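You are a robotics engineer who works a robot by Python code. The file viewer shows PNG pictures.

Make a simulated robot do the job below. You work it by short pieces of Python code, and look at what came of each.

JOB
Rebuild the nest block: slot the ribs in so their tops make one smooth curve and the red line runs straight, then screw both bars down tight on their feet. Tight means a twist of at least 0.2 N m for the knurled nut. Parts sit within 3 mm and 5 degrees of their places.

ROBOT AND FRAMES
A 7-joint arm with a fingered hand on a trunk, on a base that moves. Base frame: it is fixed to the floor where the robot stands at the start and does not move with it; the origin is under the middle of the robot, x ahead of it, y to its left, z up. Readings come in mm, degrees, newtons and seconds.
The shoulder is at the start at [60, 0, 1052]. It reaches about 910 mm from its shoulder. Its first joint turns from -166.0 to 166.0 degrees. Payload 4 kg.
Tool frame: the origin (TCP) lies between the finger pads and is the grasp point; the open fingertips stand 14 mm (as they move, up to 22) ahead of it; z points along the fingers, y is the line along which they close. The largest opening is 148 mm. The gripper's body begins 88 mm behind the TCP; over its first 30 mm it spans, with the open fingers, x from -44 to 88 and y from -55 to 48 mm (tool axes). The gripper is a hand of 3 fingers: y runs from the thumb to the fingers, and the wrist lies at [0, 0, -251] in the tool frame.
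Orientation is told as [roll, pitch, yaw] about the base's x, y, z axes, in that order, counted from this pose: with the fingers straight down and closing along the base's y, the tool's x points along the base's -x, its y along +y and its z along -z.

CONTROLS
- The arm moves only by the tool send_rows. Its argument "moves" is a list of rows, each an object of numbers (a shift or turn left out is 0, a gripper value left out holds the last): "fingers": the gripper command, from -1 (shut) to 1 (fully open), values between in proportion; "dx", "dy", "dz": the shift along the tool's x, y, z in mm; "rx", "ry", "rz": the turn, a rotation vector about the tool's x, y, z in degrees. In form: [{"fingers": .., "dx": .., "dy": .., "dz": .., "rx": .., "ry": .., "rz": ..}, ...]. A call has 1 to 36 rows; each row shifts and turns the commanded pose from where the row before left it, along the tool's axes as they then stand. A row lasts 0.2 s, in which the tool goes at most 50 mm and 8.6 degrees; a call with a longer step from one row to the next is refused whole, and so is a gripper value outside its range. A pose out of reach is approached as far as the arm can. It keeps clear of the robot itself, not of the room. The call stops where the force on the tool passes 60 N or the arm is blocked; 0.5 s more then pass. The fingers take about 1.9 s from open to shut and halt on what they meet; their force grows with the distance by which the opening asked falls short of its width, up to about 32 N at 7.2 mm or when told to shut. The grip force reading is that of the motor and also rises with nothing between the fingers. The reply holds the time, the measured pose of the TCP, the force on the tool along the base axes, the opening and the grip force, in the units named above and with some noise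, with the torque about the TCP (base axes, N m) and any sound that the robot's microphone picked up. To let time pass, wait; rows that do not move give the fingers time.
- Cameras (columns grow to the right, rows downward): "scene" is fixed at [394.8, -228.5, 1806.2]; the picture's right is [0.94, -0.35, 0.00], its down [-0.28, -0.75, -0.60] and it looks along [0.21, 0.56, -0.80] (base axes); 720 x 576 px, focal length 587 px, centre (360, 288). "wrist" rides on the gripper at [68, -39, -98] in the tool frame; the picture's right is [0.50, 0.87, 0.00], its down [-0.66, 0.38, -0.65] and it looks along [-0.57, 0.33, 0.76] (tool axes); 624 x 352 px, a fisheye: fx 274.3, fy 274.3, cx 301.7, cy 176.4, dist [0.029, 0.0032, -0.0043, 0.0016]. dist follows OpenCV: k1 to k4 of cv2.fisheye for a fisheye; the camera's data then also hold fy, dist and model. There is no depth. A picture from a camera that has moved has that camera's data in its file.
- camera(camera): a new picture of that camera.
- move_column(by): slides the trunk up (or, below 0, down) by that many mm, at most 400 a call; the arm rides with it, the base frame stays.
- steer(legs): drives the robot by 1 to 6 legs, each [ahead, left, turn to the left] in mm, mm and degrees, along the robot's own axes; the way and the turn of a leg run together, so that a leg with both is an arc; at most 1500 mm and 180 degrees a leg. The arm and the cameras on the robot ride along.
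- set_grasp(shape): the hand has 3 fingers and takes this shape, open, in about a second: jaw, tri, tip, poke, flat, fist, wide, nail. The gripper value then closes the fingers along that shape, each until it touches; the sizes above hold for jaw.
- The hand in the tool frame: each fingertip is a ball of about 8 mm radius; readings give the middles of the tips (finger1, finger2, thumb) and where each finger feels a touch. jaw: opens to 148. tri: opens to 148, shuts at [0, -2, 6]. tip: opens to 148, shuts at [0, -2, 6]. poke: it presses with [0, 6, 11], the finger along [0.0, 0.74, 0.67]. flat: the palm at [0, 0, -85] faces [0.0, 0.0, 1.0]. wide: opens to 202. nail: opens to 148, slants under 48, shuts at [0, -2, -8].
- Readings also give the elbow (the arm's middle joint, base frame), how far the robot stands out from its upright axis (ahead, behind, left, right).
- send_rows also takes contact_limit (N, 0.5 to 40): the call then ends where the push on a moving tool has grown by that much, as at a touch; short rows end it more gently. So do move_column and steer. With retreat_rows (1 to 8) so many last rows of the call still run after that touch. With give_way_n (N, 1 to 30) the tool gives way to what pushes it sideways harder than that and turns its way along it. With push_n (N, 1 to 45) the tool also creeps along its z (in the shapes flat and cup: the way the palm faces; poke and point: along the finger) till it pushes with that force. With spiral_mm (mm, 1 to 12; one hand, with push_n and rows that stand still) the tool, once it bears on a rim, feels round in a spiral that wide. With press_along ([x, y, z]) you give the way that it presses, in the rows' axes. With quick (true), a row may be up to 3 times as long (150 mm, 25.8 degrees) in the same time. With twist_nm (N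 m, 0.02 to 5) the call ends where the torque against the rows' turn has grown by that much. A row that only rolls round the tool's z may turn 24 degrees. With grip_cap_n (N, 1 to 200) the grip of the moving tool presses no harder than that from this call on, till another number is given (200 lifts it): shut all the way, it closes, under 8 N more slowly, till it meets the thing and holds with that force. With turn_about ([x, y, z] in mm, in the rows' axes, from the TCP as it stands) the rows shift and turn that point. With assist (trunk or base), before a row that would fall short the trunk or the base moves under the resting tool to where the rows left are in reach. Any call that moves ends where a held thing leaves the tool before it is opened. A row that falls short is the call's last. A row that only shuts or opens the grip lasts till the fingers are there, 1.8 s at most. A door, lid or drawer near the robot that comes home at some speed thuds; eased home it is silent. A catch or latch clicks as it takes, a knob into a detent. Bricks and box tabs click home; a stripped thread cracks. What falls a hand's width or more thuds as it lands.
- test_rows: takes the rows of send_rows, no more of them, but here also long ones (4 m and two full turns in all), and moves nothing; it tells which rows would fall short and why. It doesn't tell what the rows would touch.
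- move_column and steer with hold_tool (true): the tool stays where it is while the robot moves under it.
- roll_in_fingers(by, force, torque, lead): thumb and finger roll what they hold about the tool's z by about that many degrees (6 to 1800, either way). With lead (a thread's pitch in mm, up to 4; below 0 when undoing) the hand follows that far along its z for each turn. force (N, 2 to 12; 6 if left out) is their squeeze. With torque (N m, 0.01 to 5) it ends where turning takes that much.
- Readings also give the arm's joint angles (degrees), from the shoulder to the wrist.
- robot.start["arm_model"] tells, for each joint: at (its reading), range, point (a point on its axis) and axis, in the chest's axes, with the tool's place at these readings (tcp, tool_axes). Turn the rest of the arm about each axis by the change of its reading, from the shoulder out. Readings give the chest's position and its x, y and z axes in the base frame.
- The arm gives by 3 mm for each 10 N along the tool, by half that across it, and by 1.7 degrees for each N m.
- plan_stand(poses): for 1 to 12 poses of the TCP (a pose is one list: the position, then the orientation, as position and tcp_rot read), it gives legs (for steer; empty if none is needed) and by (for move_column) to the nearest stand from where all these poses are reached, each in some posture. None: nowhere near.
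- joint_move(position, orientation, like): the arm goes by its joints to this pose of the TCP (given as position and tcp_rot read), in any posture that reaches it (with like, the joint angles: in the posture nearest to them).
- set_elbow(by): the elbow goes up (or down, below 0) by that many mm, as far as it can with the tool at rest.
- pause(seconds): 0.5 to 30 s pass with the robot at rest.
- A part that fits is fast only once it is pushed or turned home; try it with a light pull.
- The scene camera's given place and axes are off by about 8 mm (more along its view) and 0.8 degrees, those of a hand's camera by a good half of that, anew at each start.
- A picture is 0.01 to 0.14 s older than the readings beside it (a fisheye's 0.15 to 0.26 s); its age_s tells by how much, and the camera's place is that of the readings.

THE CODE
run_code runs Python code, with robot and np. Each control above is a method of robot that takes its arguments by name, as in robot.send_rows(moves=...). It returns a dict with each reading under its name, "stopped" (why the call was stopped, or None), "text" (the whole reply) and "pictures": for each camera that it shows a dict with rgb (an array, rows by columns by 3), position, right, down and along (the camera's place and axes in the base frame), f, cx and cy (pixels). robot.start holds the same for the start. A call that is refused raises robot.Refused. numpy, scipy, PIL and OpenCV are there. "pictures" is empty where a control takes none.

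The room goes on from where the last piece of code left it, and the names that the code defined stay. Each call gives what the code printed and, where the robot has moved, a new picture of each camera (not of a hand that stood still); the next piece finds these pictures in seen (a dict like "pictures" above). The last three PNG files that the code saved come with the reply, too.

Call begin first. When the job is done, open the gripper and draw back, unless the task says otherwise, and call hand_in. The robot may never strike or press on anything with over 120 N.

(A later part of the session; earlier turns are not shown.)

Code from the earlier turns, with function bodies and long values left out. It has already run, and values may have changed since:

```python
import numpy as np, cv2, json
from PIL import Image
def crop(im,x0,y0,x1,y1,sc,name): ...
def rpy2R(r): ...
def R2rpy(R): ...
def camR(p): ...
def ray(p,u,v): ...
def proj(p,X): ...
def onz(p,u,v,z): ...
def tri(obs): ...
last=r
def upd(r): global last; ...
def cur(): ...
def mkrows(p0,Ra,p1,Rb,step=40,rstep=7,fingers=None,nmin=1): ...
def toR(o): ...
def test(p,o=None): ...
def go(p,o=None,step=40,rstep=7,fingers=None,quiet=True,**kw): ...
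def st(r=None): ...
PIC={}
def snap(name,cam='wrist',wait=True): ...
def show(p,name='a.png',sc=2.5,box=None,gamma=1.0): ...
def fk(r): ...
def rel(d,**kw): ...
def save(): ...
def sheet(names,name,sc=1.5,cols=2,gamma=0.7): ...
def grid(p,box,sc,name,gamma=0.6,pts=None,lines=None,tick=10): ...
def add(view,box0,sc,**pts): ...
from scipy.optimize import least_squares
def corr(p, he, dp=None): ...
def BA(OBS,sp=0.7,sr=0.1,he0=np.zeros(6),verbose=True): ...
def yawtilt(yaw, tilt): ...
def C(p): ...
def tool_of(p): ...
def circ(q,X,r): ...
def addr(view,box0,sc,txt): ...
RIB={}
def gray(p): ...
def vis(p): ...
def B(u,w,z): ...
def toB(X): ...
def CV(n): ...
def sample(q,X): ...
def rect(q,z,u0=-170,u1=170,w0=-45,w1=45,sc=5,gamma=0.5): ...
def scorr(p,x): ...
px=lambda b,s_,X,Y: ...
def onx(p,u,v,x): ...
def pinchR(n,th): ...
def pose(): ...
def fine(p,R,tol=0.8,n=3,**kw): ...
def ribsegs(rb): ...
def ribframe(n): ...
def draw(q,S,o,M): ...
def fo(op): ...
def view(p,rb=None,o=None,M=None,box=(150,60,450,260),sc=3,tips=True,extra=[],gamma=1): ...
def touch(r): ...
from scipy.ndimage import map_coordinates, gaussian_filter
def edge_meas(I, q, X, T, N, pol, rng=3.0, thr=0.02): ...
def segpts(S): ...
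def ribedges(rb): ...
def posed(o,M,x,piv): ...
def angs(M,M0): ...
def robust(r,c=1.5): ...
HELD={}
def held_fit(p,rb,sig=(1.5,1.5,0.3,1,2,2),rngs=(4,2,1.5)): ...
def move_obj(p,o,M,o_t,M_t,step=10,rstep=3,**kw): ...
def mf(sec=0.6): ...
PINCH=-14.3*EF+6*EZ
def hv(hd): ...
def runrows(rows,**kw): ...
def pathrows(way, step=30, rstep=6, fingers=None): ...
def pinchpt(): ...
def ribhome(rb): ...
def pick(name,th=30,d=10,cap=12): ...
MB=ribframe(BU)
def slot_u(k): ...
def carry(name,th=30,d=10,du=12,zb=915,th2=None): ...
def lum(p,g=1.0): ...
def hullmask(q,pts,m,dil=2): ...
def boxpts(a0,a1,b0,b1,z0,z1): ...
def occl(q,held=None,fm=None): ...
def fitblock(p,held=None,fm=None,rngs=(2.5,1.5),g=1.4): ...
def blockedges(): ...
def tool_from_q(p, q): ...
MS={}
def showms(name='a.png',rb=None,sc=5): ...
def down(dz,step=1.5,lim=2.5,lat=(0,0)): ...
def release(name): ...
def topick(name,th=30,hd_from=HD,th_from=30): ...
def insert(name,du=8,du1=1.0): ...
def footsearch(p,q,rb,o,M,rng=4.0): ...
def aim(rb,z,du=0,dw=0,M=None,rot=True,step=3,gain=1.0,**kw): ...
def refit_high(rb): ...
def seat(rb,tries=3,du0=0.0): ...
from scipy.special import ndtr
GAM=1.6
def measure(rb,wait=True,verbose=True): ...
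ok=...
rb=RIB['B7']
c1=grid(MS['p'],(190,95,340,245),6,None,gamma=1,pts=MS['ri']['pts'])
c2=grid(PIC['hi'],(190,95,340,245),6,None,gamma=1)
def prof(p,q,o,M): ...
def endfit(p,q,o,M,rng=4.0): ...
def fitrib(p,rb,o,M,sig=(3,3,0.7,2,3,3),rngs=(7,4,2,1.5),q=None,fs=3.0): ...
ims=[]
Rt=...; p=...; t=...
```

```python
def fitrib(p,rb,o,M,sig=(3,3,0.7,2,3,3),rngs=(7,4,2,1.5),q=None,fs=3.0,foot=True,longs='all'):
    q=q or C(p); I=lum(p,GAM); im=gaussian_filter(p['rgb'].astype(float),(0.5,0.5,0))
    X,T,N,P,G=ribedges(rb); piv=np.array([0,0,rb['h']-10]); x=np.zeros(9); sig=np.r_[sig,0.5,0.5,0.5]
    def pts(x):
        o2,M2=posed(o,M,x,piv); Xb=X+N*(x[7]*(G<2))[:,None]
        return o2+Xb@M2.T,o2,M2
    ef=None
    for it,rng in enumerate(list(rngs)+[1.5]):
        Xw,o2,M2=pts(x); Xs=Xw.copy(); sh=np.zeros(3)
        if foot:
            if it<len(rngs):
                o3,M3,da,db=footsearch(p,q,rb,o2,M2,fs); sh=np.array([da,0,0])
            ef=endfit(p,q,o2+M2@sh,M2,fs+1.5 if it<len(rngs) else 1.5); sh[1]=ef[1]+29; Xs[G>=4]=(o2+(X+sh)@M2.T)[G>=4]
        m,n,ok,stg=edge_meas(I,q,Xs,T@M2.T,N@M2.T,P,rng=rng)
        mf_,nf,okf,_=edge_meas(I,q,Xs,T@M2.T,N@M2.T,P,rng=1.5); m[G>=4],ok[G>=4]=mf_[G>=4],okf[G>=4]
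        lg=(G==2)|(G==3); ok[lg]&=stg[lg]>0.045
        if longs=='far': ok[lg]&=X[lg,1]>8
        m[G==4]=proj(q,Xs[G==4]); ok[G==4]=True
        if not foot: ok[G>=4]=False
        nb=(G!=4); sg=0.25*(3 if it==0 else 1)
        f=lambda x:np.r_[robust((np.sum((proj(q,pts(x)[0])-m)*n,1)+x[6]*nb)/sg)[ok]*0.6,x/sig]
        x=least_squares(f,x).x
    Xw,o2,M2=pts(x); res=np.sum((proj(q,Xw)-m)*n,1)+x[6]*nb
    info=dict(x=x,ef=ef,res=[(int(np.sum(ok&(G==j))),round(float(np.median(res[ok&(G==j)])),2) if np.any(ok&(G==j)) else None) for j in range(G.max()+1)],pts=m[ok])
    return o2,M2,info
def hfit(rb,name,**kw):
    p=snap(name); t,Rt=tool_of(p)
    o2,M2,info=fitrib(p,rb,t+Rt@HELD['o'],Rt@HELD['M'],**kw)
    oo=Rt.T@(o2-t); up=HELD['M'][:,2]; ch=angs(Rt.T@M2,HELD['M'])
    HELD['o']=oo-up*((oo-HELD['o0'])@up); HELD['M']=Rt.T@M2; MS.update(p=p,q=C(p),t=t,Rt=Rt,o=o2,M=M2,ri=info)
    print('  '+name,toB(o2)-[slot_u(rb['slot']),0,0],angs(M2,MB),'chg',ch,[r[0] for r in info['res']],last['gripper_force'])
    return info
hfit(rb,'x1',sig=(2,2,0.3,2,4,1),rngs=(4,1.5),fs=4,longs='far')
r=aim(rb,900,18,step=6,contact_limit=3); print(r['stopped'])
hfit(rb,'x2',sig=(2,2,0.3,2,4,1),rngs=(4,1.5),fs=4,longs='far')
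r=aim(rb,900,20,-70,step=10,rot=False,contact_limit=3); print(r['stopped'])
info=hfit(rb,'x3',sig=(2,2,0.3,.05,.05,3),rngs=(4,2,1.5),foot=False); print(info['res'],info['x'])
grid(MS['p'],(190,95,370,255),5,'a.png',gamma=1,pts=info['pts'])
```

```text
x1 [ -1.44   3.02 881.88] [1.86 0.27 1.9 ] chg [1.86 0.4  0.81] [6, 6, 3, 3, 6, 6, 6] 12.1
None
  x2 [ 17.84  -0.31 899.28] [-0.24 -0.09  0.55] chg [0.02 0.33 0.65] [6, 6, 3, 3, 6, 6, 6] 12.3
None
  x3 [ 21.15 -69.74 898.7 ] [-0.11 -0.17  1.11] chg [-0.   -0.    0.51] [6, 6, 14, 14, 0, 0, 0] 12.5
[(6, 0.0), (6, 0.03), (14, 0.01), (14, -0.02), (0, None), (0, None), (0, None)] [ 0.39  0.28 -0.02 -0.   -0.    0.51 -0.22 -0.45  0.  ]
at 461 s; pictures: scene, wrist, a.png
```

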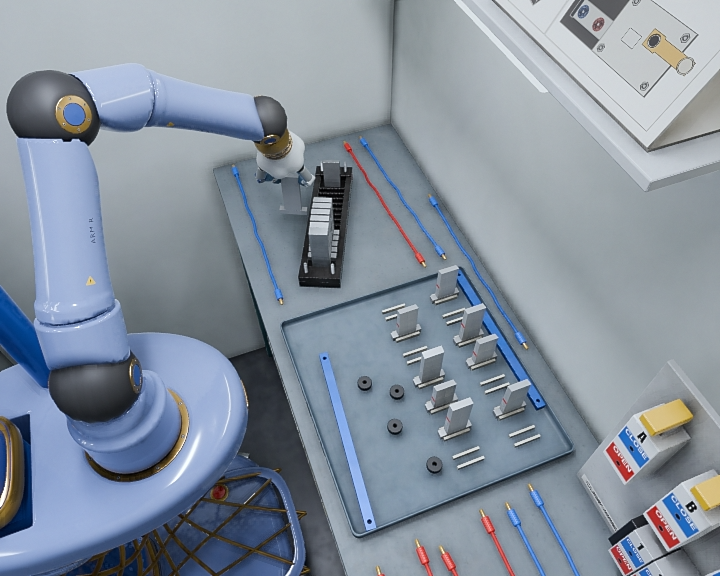

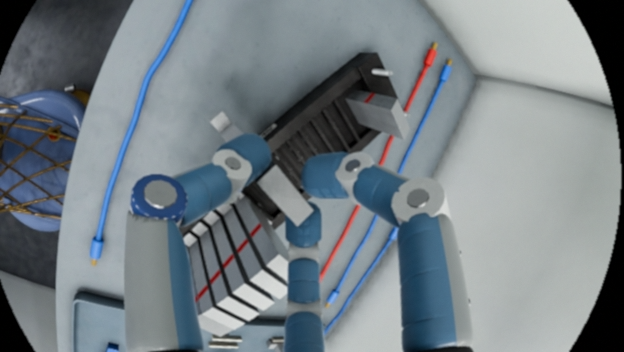

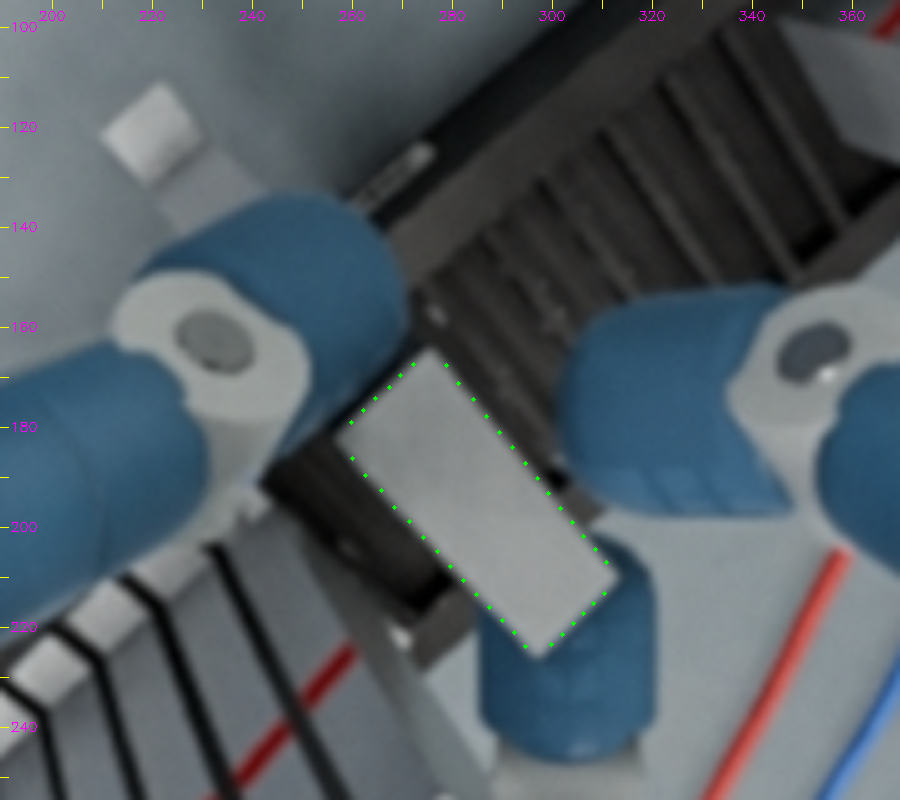

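```python
def measure(rb,wait=True,verbose=True):
    p=snap('ms',wait=wait); t,Rt=tool_of(p)
    q,bi=fitblock(p,(rb,t+Rt@HELD['o'],Rt@HELD['M'])); t,Rt=tool_from_q(p,q)
    o2,M2,ri=fitrib(p,rb,t+Rt@HELD['o'],Rt@HELD['M'],sig=(0.7,0.7,0.3,1,2,0.06),rngs=(1.5,),q=q,fs=2.0,longs='far')
    oo=Rt.T@(o2-t); up=HELD['M'][:,2]; ch=angs(Rt.T@M2,HELD['M'])
    HELD['o']=oo-up*((oo-HELD['o0'])@up); HELD['M']=Rt.T@M2
    e=toB(o2)-[slot_u(rb['slot']),0,0]; a=angs(M2,MB)
    MS.update(p=p,q=q,t=t,Rt=Rt,o=o2,M=M2,e=e,a=a,bi=bi,ri=ri)
    if verbose: print('  e',e,'ang',a,'chg',np.round(ch,1),'cam',np.round(bi['d'],1))
    return e,a
def insert2(name,du=8,du1=1.0):
    rb=RIB[name]
    r=aim(rb,897,max(du,14),0,step=10,contact_limit=3)
    if r['stopped']: print(r['stopped']); return False
    measure(rb); r=aim(rb,884.5,du1,step=5,contact_limit=3)
    if r['stopped']: print(r['stopped']); return False
    measure(rb); ok=seat(rb); showms('a.png',rb,4); return ok
def insert(name):
    rb=RIB[name]
    info=hfit(rb,'hi',sig=(2,2,0.3,2,4,1),rngs=(5,3,1.5),fs=4.5,longs='far')
    if min(r[0] for r in info['res'][4:])<3 or np.abs(angs(MS['M'],MB)).max()>5: showms('a.png',rb); print('fit doubtful'); return False
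    r=aim(rb,900,20,-70,step=16,contact_limit=3)
    if r['stopped']: print(r['stopped']); return False
    info=hfit(rb,'top',sig=(2,2,0.3,.05,.05,3),rngs=(4,2,1.5),foot=False)
    if min(r[0] for r in info['res'][2:4])<9: showms('a.png',rb); print('top doubtful'); return False
    return insert2(name)
print(insert2('B7'))
```

```text
e [ 12.68  -0.79 898.77] ang [-0.9   0.8  -0.06] chg [-0.6  0.4  0. ] cam [-0.5  0.8 -0.9]
  e [ -0.08  -0.81 883.61] ang [ 0.3   0.32 -0.03] chg [0.1 0.1 0. ] cam [-0.7 -0.2 -0.7]
  e [  0.52   0.23 883.07] ang [ 0.2  -0.17 -0.  ] chg [-0.  0.  0.] cam [-0.6  0.5 -0.2]
  e [  1.05   0.12 881.41] ang [ 0.21 -0.14 -0.01] chg [-0. -0.  0.] cam [-0.1  1.  -0.6]
  e [  0.08   0.38 880.  ] ang [ 0.33 -0.22 -0.  ] chg [0. 0. 0.] cam [ 0.6  0.5 -0.2]
  e [ -0.47  -0.14 874.92] ang [ 0.15  0.38 -0.01] chg [-0.   0.5  0. ] cam [-1.1  0.1 -0.2]
  down1 False [ 0.05 -0.08 -1.47]
  e [ -0.17  -0.07 870.31] ang [ 0.31  0.19 -0.01] chg [ 0.2 -0.2  0. ] cam [-0.8  0.8  0.1]
  down2 True [ 0.46  0.05 -0.79]
  e [ -0.2    0.14 869.94] ang [ 0.34 -0.25 -0.03] chg [-0.  -0.3  0. ] cam [ 0.1 -0.4  0.8]
  down2 True [ 0.31  0.22 -0.61]
  e [ -0.31   0.13 869.98] ang [ 0.33  0.04 -0.03] chg [-0.   0.3  0. ] cam [ 0.1 -0.4  0.9]
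  down2 True [ 0.12  0.01 -0.39]
True
at 477 s; pictures: scene, wrist, a.png
```

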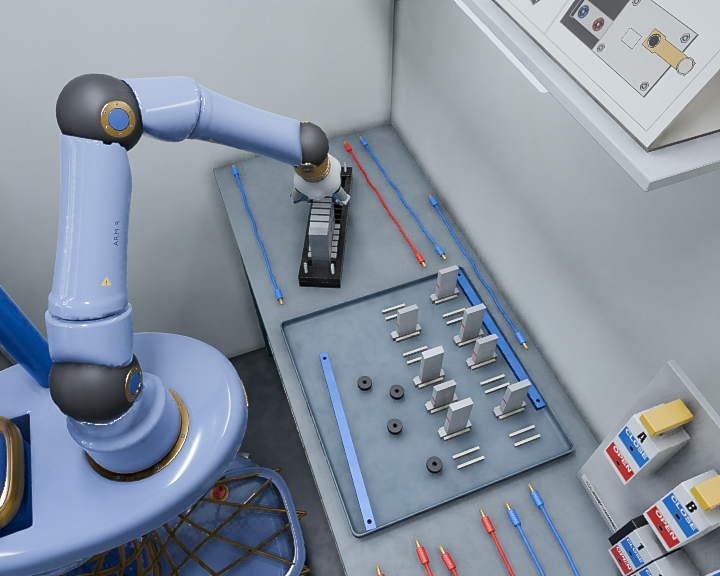

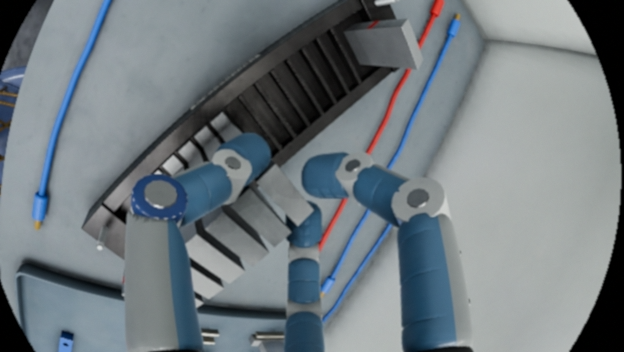

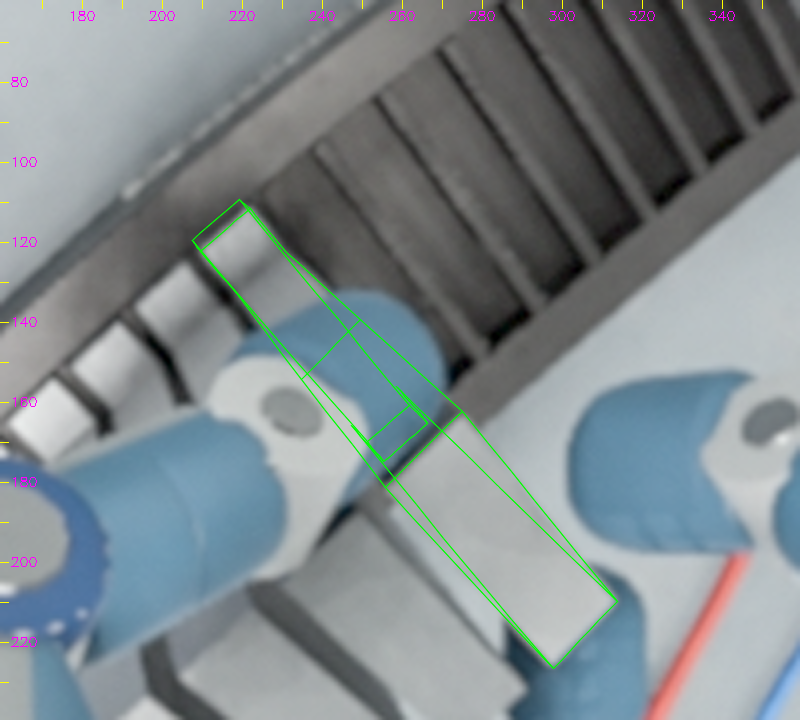

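```python
def pick(name,th=30,d=10,cap=12):
    rb=RIB[name]; o,M0=ribhome(rb); R=pinchR(rb['n'],th)
    P=np.array([rb['x'],rb['y'],rb['top']-d])-R@PINCH
    t,Rt,p=fine(P+[0,0,28],R,tol=1.2,n=2)
    r=upd(robot.send_rows(moves=mkrows(t,Rt,P,R,step=7),contact_limit=4))
    if r['stopped']: print('STOPPED on the way down',r['stopped']); return False
    t,Rt,p=fine(P,R,tol=0.9,n=2,contact_limit=4); print('at grip',t-P)
    for op in [48,42,36,29]: r=upd(robot.send_rows(moves=[{'fingers':fo(op)}],grip_cap_n=cap))
    p=snap('_'); print(last['opening'],last['gripper_force'],last['fingertips'],touch(last)[1:])
    t0,_=tool_of(p)
    if last['gripper_force']<8: print('weak grip'); return False
    r=go(cur()[0]+[0,0,22],step=4); F=mf(); p=snap('pk'+name,wait=False); t,Rt=tool_of(p)
    o1,M1=posed(o+t-t0+[0,0,1.4],M0,np.array([2.3,0,0,0,1,0]),np.array([0,0,rb['h']-10]))
    o2,M2,info=fitrib(p,rb,o1,M1,sig=(2,2,0.7,0.3,0.3,3),rngs=(6,3,1.5),foot=False)
    HELD.update(o=Rt.T@(o2-t),M=Rt.T@M2,name=name); HELD['o0']=HELD['o'].copy(); HELD['Mpick']=HELD['M'].copy()
    print('held',o2-o,angs(M2,M0),'F',F,info['x'][:3],[r[0] for r in info['res']])
    return F[2]<-0.4
def cycle(prev,name,th=30,th_from=30,d=10):
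    ok=release(prev) and topick(name,th=th,th_from=th_from) and pick(name,th=th,d=d)
    if ok: ok=carry(name,th=th,d=d,du=20) and insert(name)
    print('in-hand change since pick',angs(HELD['M'],HELD['Mpick'])); return ok
print(cycle('B7','A6'))
```

```text
at grip [ 0.98  0.24 -0.84]
33.2 12.1 [[6.7, 3.8, -0.3], [-21.1, 14.7, 5.7], [-0.6, -25.5, 6.1]] ['touch: [-, [-18.8, 10.0, 6.6], [-1.4, -21.0, 6.4]]']
go [679.6 107.6 981.3] err [-1.  -1.   2.9] 0.1
held [-0.3   1.12 24.84] [ 0.01  1.   -1.75] F [ 0.05  0.09 -1.15] [0.55 0.91 0.05] [6, 6, 12, 11, 0, 0, 0]
  hi [ 24.1   -1.04 992.95] [-0.52  0.93 -0.49] chg [-0.32 -0.01  0.9 ] [6, 6, 3, 2, 6, 6, 6] 11.7
  top [ 15.91 -71.63 898.78] [0.01 0.41 0.72] chg [ 0.   -0.    0.65] [6, 6, 14, 14, 0, 0, 0] 12.5
  e [ 14.97   2.34 897.74] ang [ 0.82  0.16 -0.06] chg [0.9 0.2 0. ] cam [-0.4  0.6 -0.6]
  e [  0.2   -0.1  884.18] ang [0.43 0.29 0.03] chg [0.1 0.  0. ] cam [-0.1  0.4 -0.2]
  e [  0.22   0.84 881.72] ang [0.4  0.33 0.06] chg [-0.  0.  0.] cam [-1.7  0.3 -0.1]
  e [  0.26  -0.19 881.08] ang [0.4  0.35 0.02] chg [0. 0. 0.] cam [ 0.5 -0.4  0. ]
  e [ -0.02   0.23 874.95] ang [0.11 0.44 0.02] chg [-0.3  0.1  0. ] cam [-0.4 -0.5 -0. ]
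  down1 False [-0.04  0.16 -1.32]
  e [ -0.17   0.16 870.08] ang [0.36 0.68 0.02] chg [0.3 0.2 0. ] cam [-0.3 -0.2 -0.2]
  down2 True [-0.02  0.34 -0.72]
  e [  0.09   0.25 869.49] ang [0.34 0.01 0.03] chg [-0.1 -0.6  0. ] cam [-0.2  0.8  0.6]
  down2 True [-0.2   0.01  0.23]
in-hand change since pick [0.58 0.06 1.55]
True
at 522 s; pictures: scene, wrist, c.png, a.png
```

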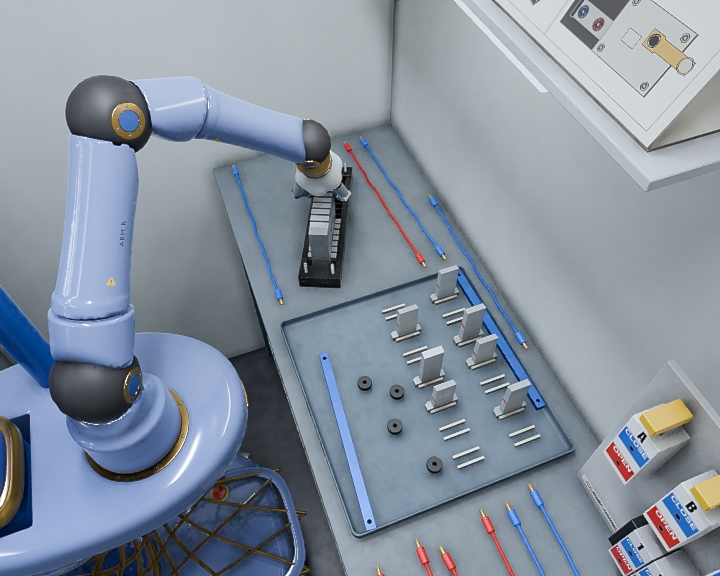

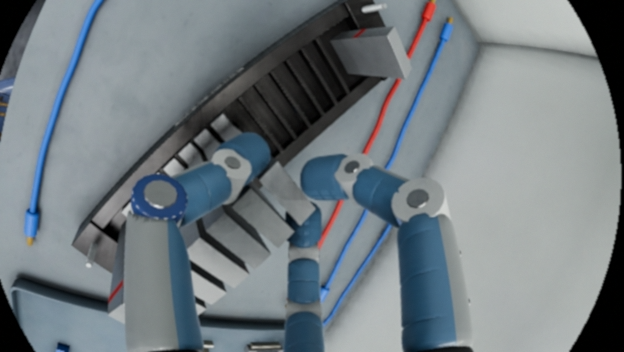

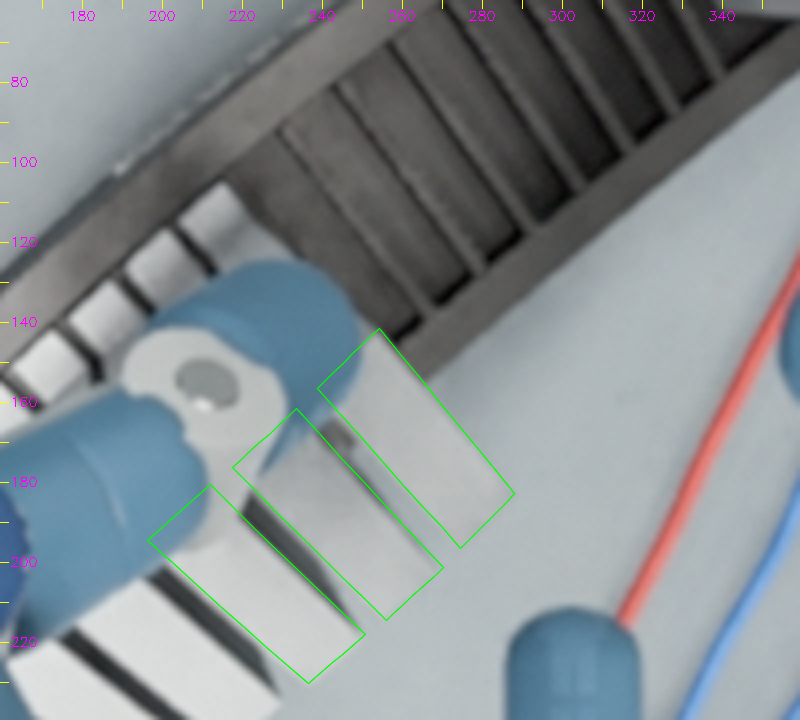

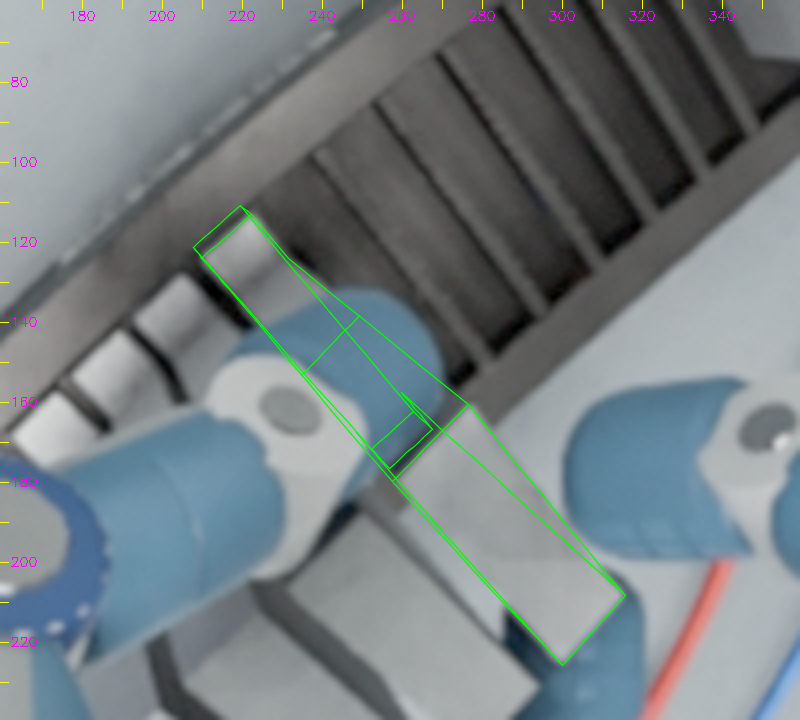

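```python
print(cycle('A6','B3'))
```

```text
at grip [ 0.07  0.31 -0.33]
35.3 12.1 [[7.9, 5.3, 0.1], [-22.1, 14.8, 5.3], [-0.4, -25.7, 5.1]] ['touch: [-, [-19.4, 9.0, 4.5], [-1.3, -21.8, 5.6]]']
go [783.1 265.2 979.4] err [ 1.7 -2.7  0. ] 0.0
held [ 0.17 -0.03 24.24] [-0.01  1.03 -0.98] F [ 0.07 -0.18 -1.44] [0.27 0.17 0.06] [6, 6, 14, 14, 0, 0, 0]
  hi [ 20.05  -2.97 992.63] [-0.07  1.01 -0.31] chg [-0.25 -0.13  0.75] [6, 6, 3, 1, 6, 6, 6] 11.8
  top [ 19.87 -67.48 902.95] [-0.18 -0.06  1.06] chg [-0.    0.    0.87] [6, 6, 14, 12, 0, 0, 0] 12.1
  e [ 13.22   0.52 895.08] ang [ 0.84  0.62 -0.12] chg [ 0.5  0.6 -0. ] cam [-0.5  0.4  0.1]
  e [  0.18   0.26 885.65] ang [-0.04  0.21 -0.13] chg [ 0.   0.1 -0. ] cam [-0.6 -0.3 -0.5]
  e [  0.35   0.33 882.43] ang [ 0.02  0.13 -0.17] chg [ 0.   0.1 -0. ] cam [ 0.1  0.2 -0.4]
  e [ -0.23   0.49 880.72] ang [ 0.11  0.24 -0.15] chg [ 0.  0. -0.] cam [ 0.2 -0.3 -0.5]
  e [ -0.63  -0.49 874.81] ang [ 0.23  1.04 -0.18] chg [ 0.   0.8 -0. ] cam [-0.6  0.1 -0.8]
  down1 False [ 0.17 -0.59 -0.96]
  e [ -0.62   0.08 869.5 ] ang [-0.21  1.2  -0.14] chg [-0.4  0.2 -0. ] cam [ 1.2  0.9 -0.6]
  down2 True [-0.31  0.02  0.52]
in-hand change since pick [-0.03  1.53  1.62]
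True
at 564 s; pictures: scene, wrist, c.png, a.png
```

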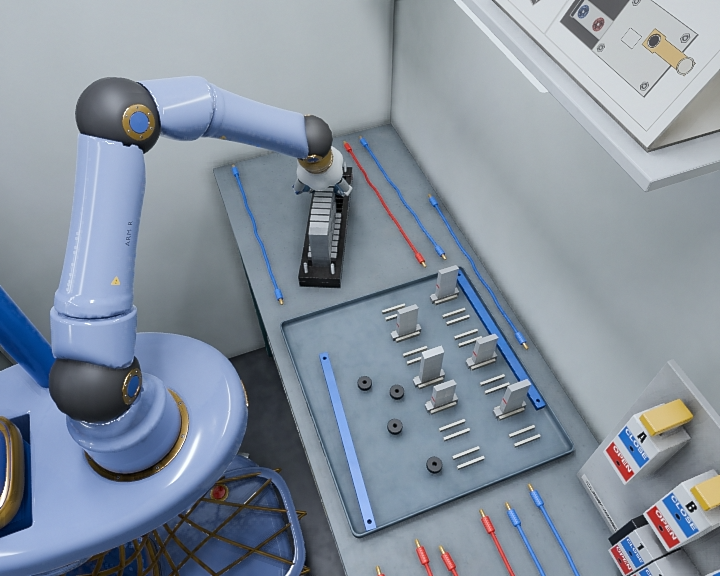

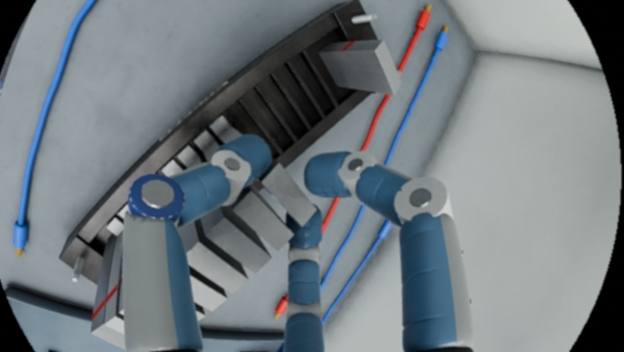

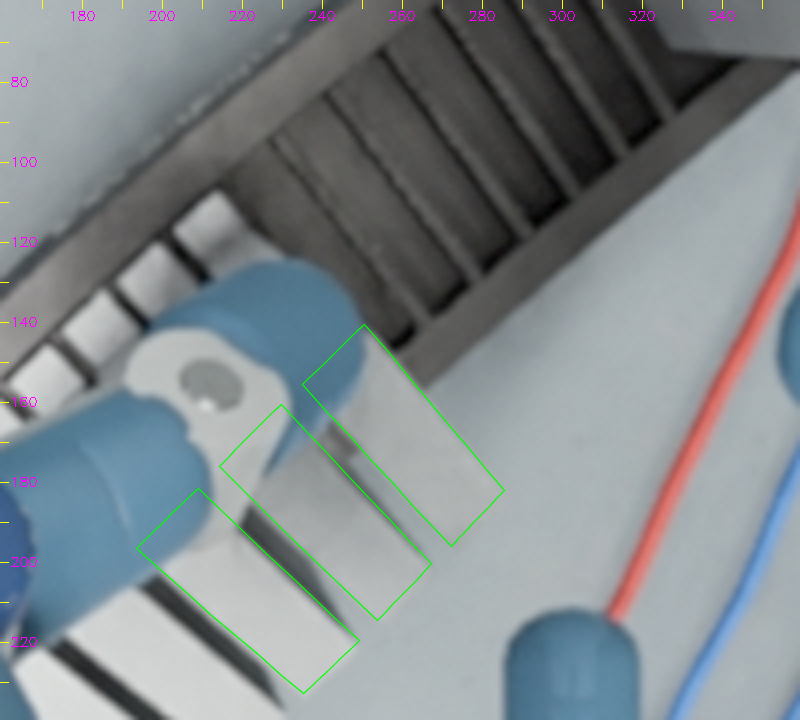

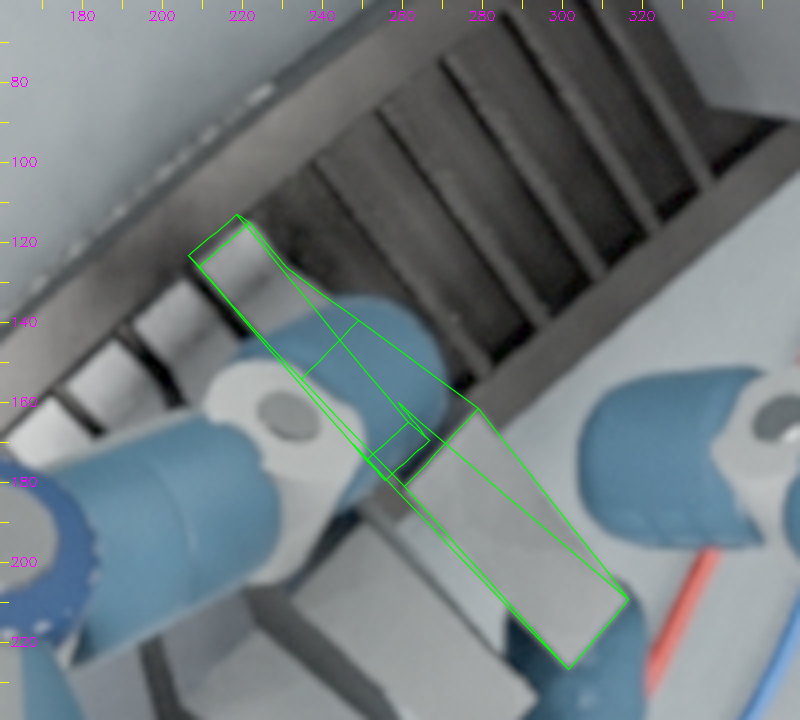

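```python
print(cycle('B3','A4'))
```

```text
at grip [ 0.52 -0.54 -0.69]
34.1 12.1 [[7.2, 3.7, -1.4], [-22.3, 15.2, 4.9], [0.1, -26.0, 5.6]] ['touch: [-, [-19.2, 11.2, 4.4], [-2.6, -20.0, 6.4]]']
go [679.1 192.3 975.6] err [-0.4  1.   2.4] 0.22
held [ 3.6  -0.21 23.87] [ 0.02  1.02 -1.02] F [ 0.1   0.49 -1.2 ] [-0.44 -2.16 -0.41] [6, 0, 12, 11, 0, 0, 0]
  hi [ 20.14  -3.99 994.87] [-0.03  1.11 -0.69] chg [0.3  0.17 0.2 ] [6, 0, 1, 2, 6, 6, 6] 11.9
  top [ 17.74 -70.77 902.53] [-0.08  0.02  0.05] chg [-0.    0.    0.29] [4, 0, 12, 12, 0, 0, 0] 11.6
  e [ 13.64   1.31 895.13] ang [ 0.07 -0.21 -0.04] chg [ 0.2 -0.3 -0. ] cam [-0.9  1.1  0.4]
stopped in row 4: the force on the tool changed by as much as was asked; the commanded pose now lies on the row's line, as far along as the tool got
in-hand change since pick [ 0.46 -0.16  0.48]
False
at 612 s; pictures: scene, wrist, c.png
```

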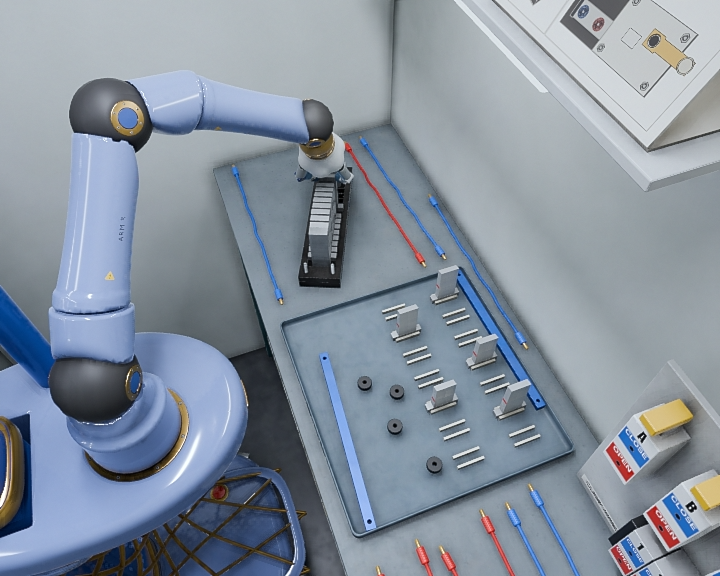

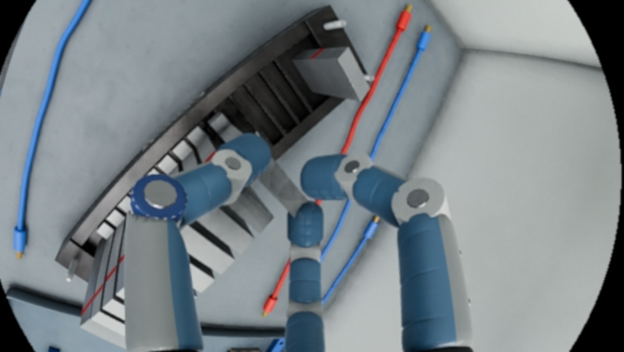

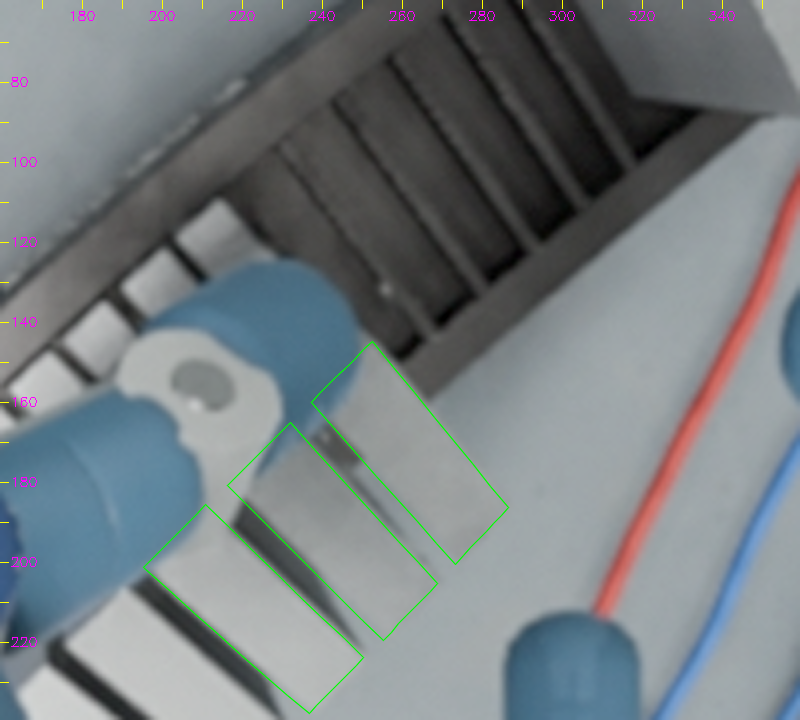

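```python
rb=RIB['A4']; F=mf(); p=snap('now',wait=False); print(F,last['gripper_force'],last['fingertips'],touch(last))
ims=[]
for nm in ['pkA4','hi','top','now']:
    p=PIC[nm]; t,Rt=tool_of(p); ims.append(view(p,rb,t+Rt@HELD['o'],Rt@HELD['M'],box=(190,95,340,245),sc=6,tips=False))
Image.fromarray(np.vstack([np.hstack(ims[:2]),np.hstack(ims[2:])])).save('a.png')
print(toB(t+Rt@HELD['o']))
```

```text
[-0.03 -0.24 -0.34] 11.5 [[7.2, 3.7, -1.4], [-22.1, 13.7, 5.6], [0.1, -26.0, 5.6]] ['mean force: [-0.03, -0.24, -0.34]', 'touch: [-, [-20.7, 9.9, 6.5], [-2.1, -22.1, 6.6]]']
[ 27.9    1.04 888.13]
at 613 s; pictures: scene, wrist, a.png
```

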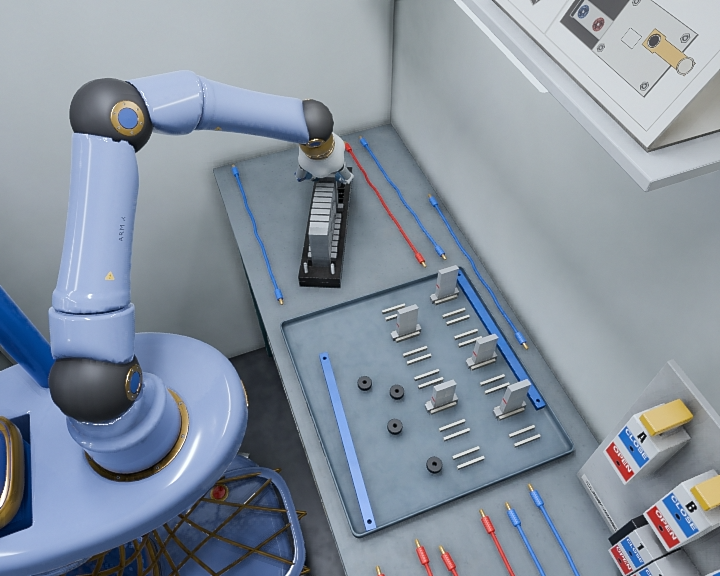

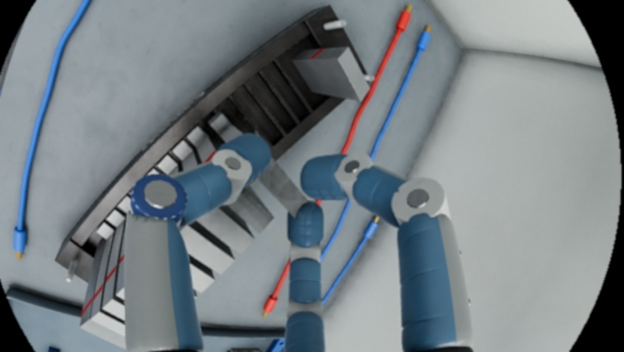

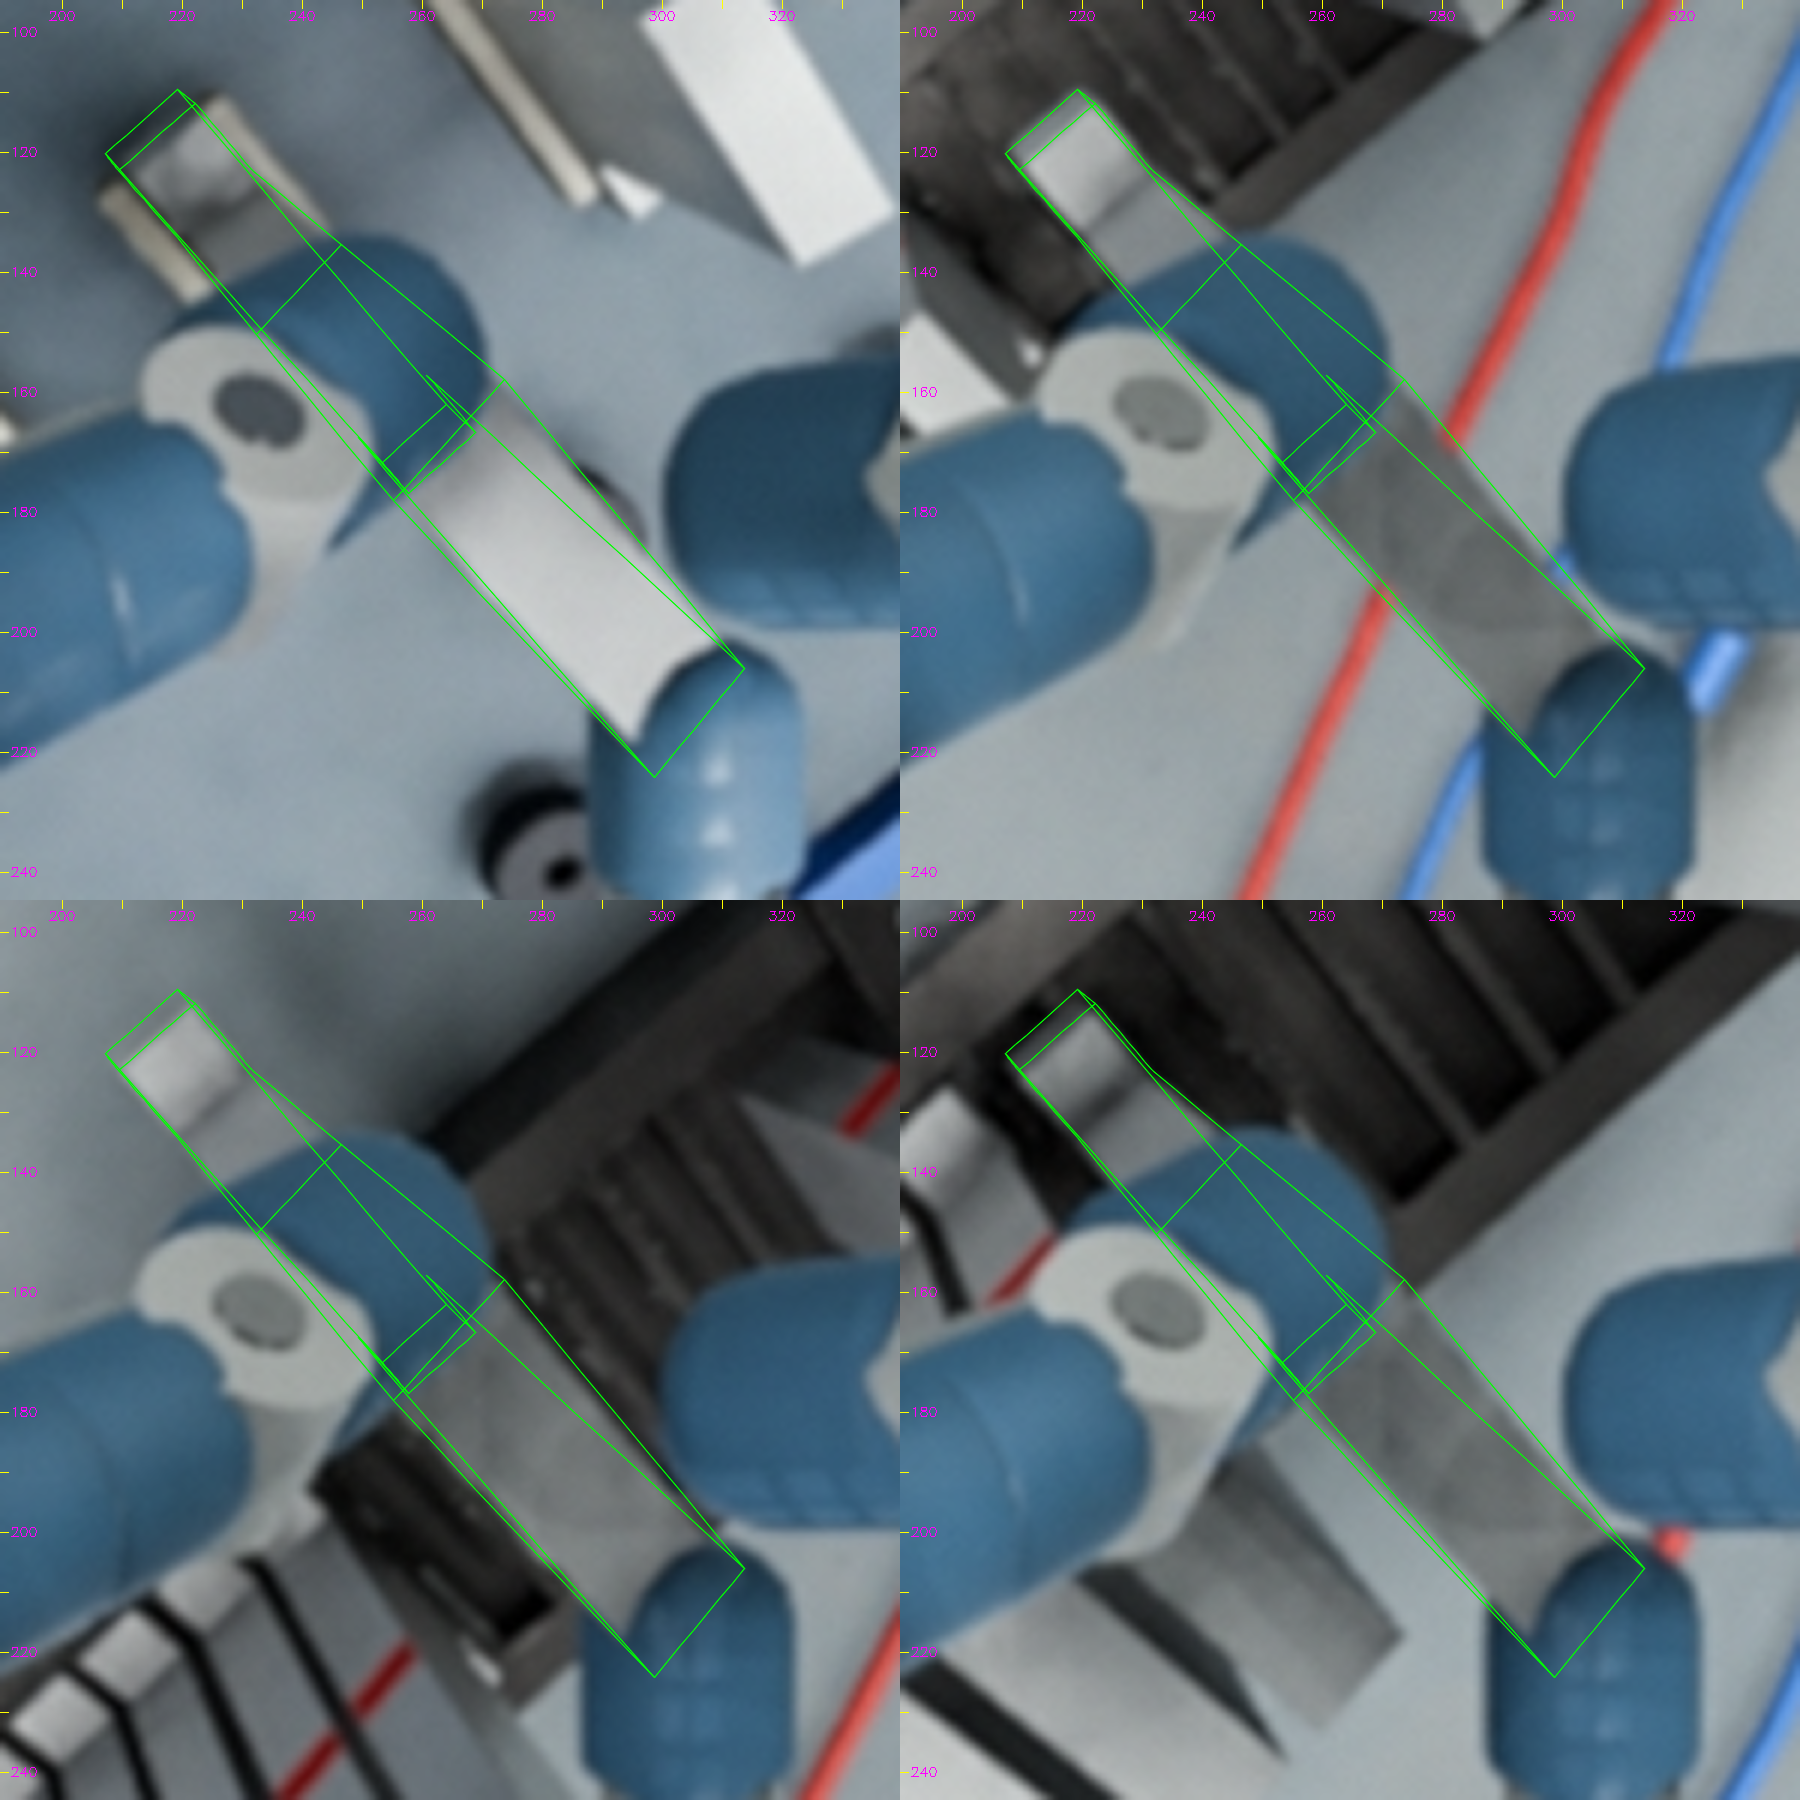

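```python
_ribedges=ribedges
NOENDS=True
_fitrib=fitrib
def ribedges(rb):
    X,T,N,P,G=_ribedges(rb)
    if NOENDS:
        X=X.copy(); X[G<2]+=np.array([0,0,5000.])   # hidden ends: out of the picture
        X[(G==2)|(G==3),1]*=0.8
    return X,T,N,P,G
up=HELD['M'][:,2]; top_t=np.array([-11.4,-6.1,6.5])
cur_top=HELD['o']+up*rb['h']; print('top now in model',HELD['M'].T@(cur_top-top_t))
dv=HELD['M'].T@(top_t-cur_top); HELD['o']=HELD['o']+HELD['M']@np.array([0,dv[1],-10.2]); HELD['o0']=HELD['o'].copy()
p=PIC['hi']; t,Rt=tool_of(p); o2,M2,info=fitrib(p,rb,t+Rt@HELD['o'],Rt@HELD['M'],sig=(2,0.3,0.3,3,4,0.3),rngs=(3,1.5),fs=4,longs='far'); print(info['x'],info['res'],info['ef'])
HELD.update(o=Rt.T@(o2-t),M=Rt.T@M2)
p=PIC['top']; t,Rt=tool_of(p); o2,M2,info=fitrib(p,rb,t+Rt@HELD['o'],Rt@HELD['M'],sig=(2,0.1,1,.05,.05,3),rngs=(3,1.5),foot=False); print(info['x'],info['res'])
HELD.update(o=Rt.T@(o2-t),M=Rt.T@M2); c1=view(p,rb,o2,M2,box=(190,95,340,245),sc=6,tips=False)
r=rel([0,0,4]); measure(rb); print(MS['ri']['res'],mf())
c2=grid(MS['p'],(190,95,340,245),6,None,gamma=0.7,lines=draw(MS['q'],ribsegs(rb),MS['o'],MS['M']))
Image.fromarray(np.hstack([c1,c2])).save('a.png')
```

```text
top now in model [ 0.1  -2.76 11.75]
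[ 1.39 -0.    0.   -0.48  0.7   0.02  0.13  0.    0.  ] [(0, None), (0, None), (0, None), (2, -0.02), (6, -0.0), (6, -0.04), (6, -0.02)] (np.float64(0.007691293168765446), np.float64(-28.99999999999998), 0.9, array([ 0.15,  0.23,  0.25, -0.  ]), np.float64(12.40000000000034))
[-1.51  0.    0.11 -0.   -0.   -0.09  0.24  0.    0.  ] [(0, None), (0, None), (14, -0.02), (14, -0.02), (0, None), (0, None), (0, None)]
  e [  4.56   3.92 879.92] ang [ 0.23 -0.36 -0.08] chg [ 0.7 -0.8  0. ] cam [-0.   0.  -0.1]
[(0, None), (0, None), (0, None), (0, None), (6, 0.01), (6, 0.04), (6, -0.0)] [ 0.09 -0.13 -1.24]
at 614 s; pictures: scene, wrist, a.png
```

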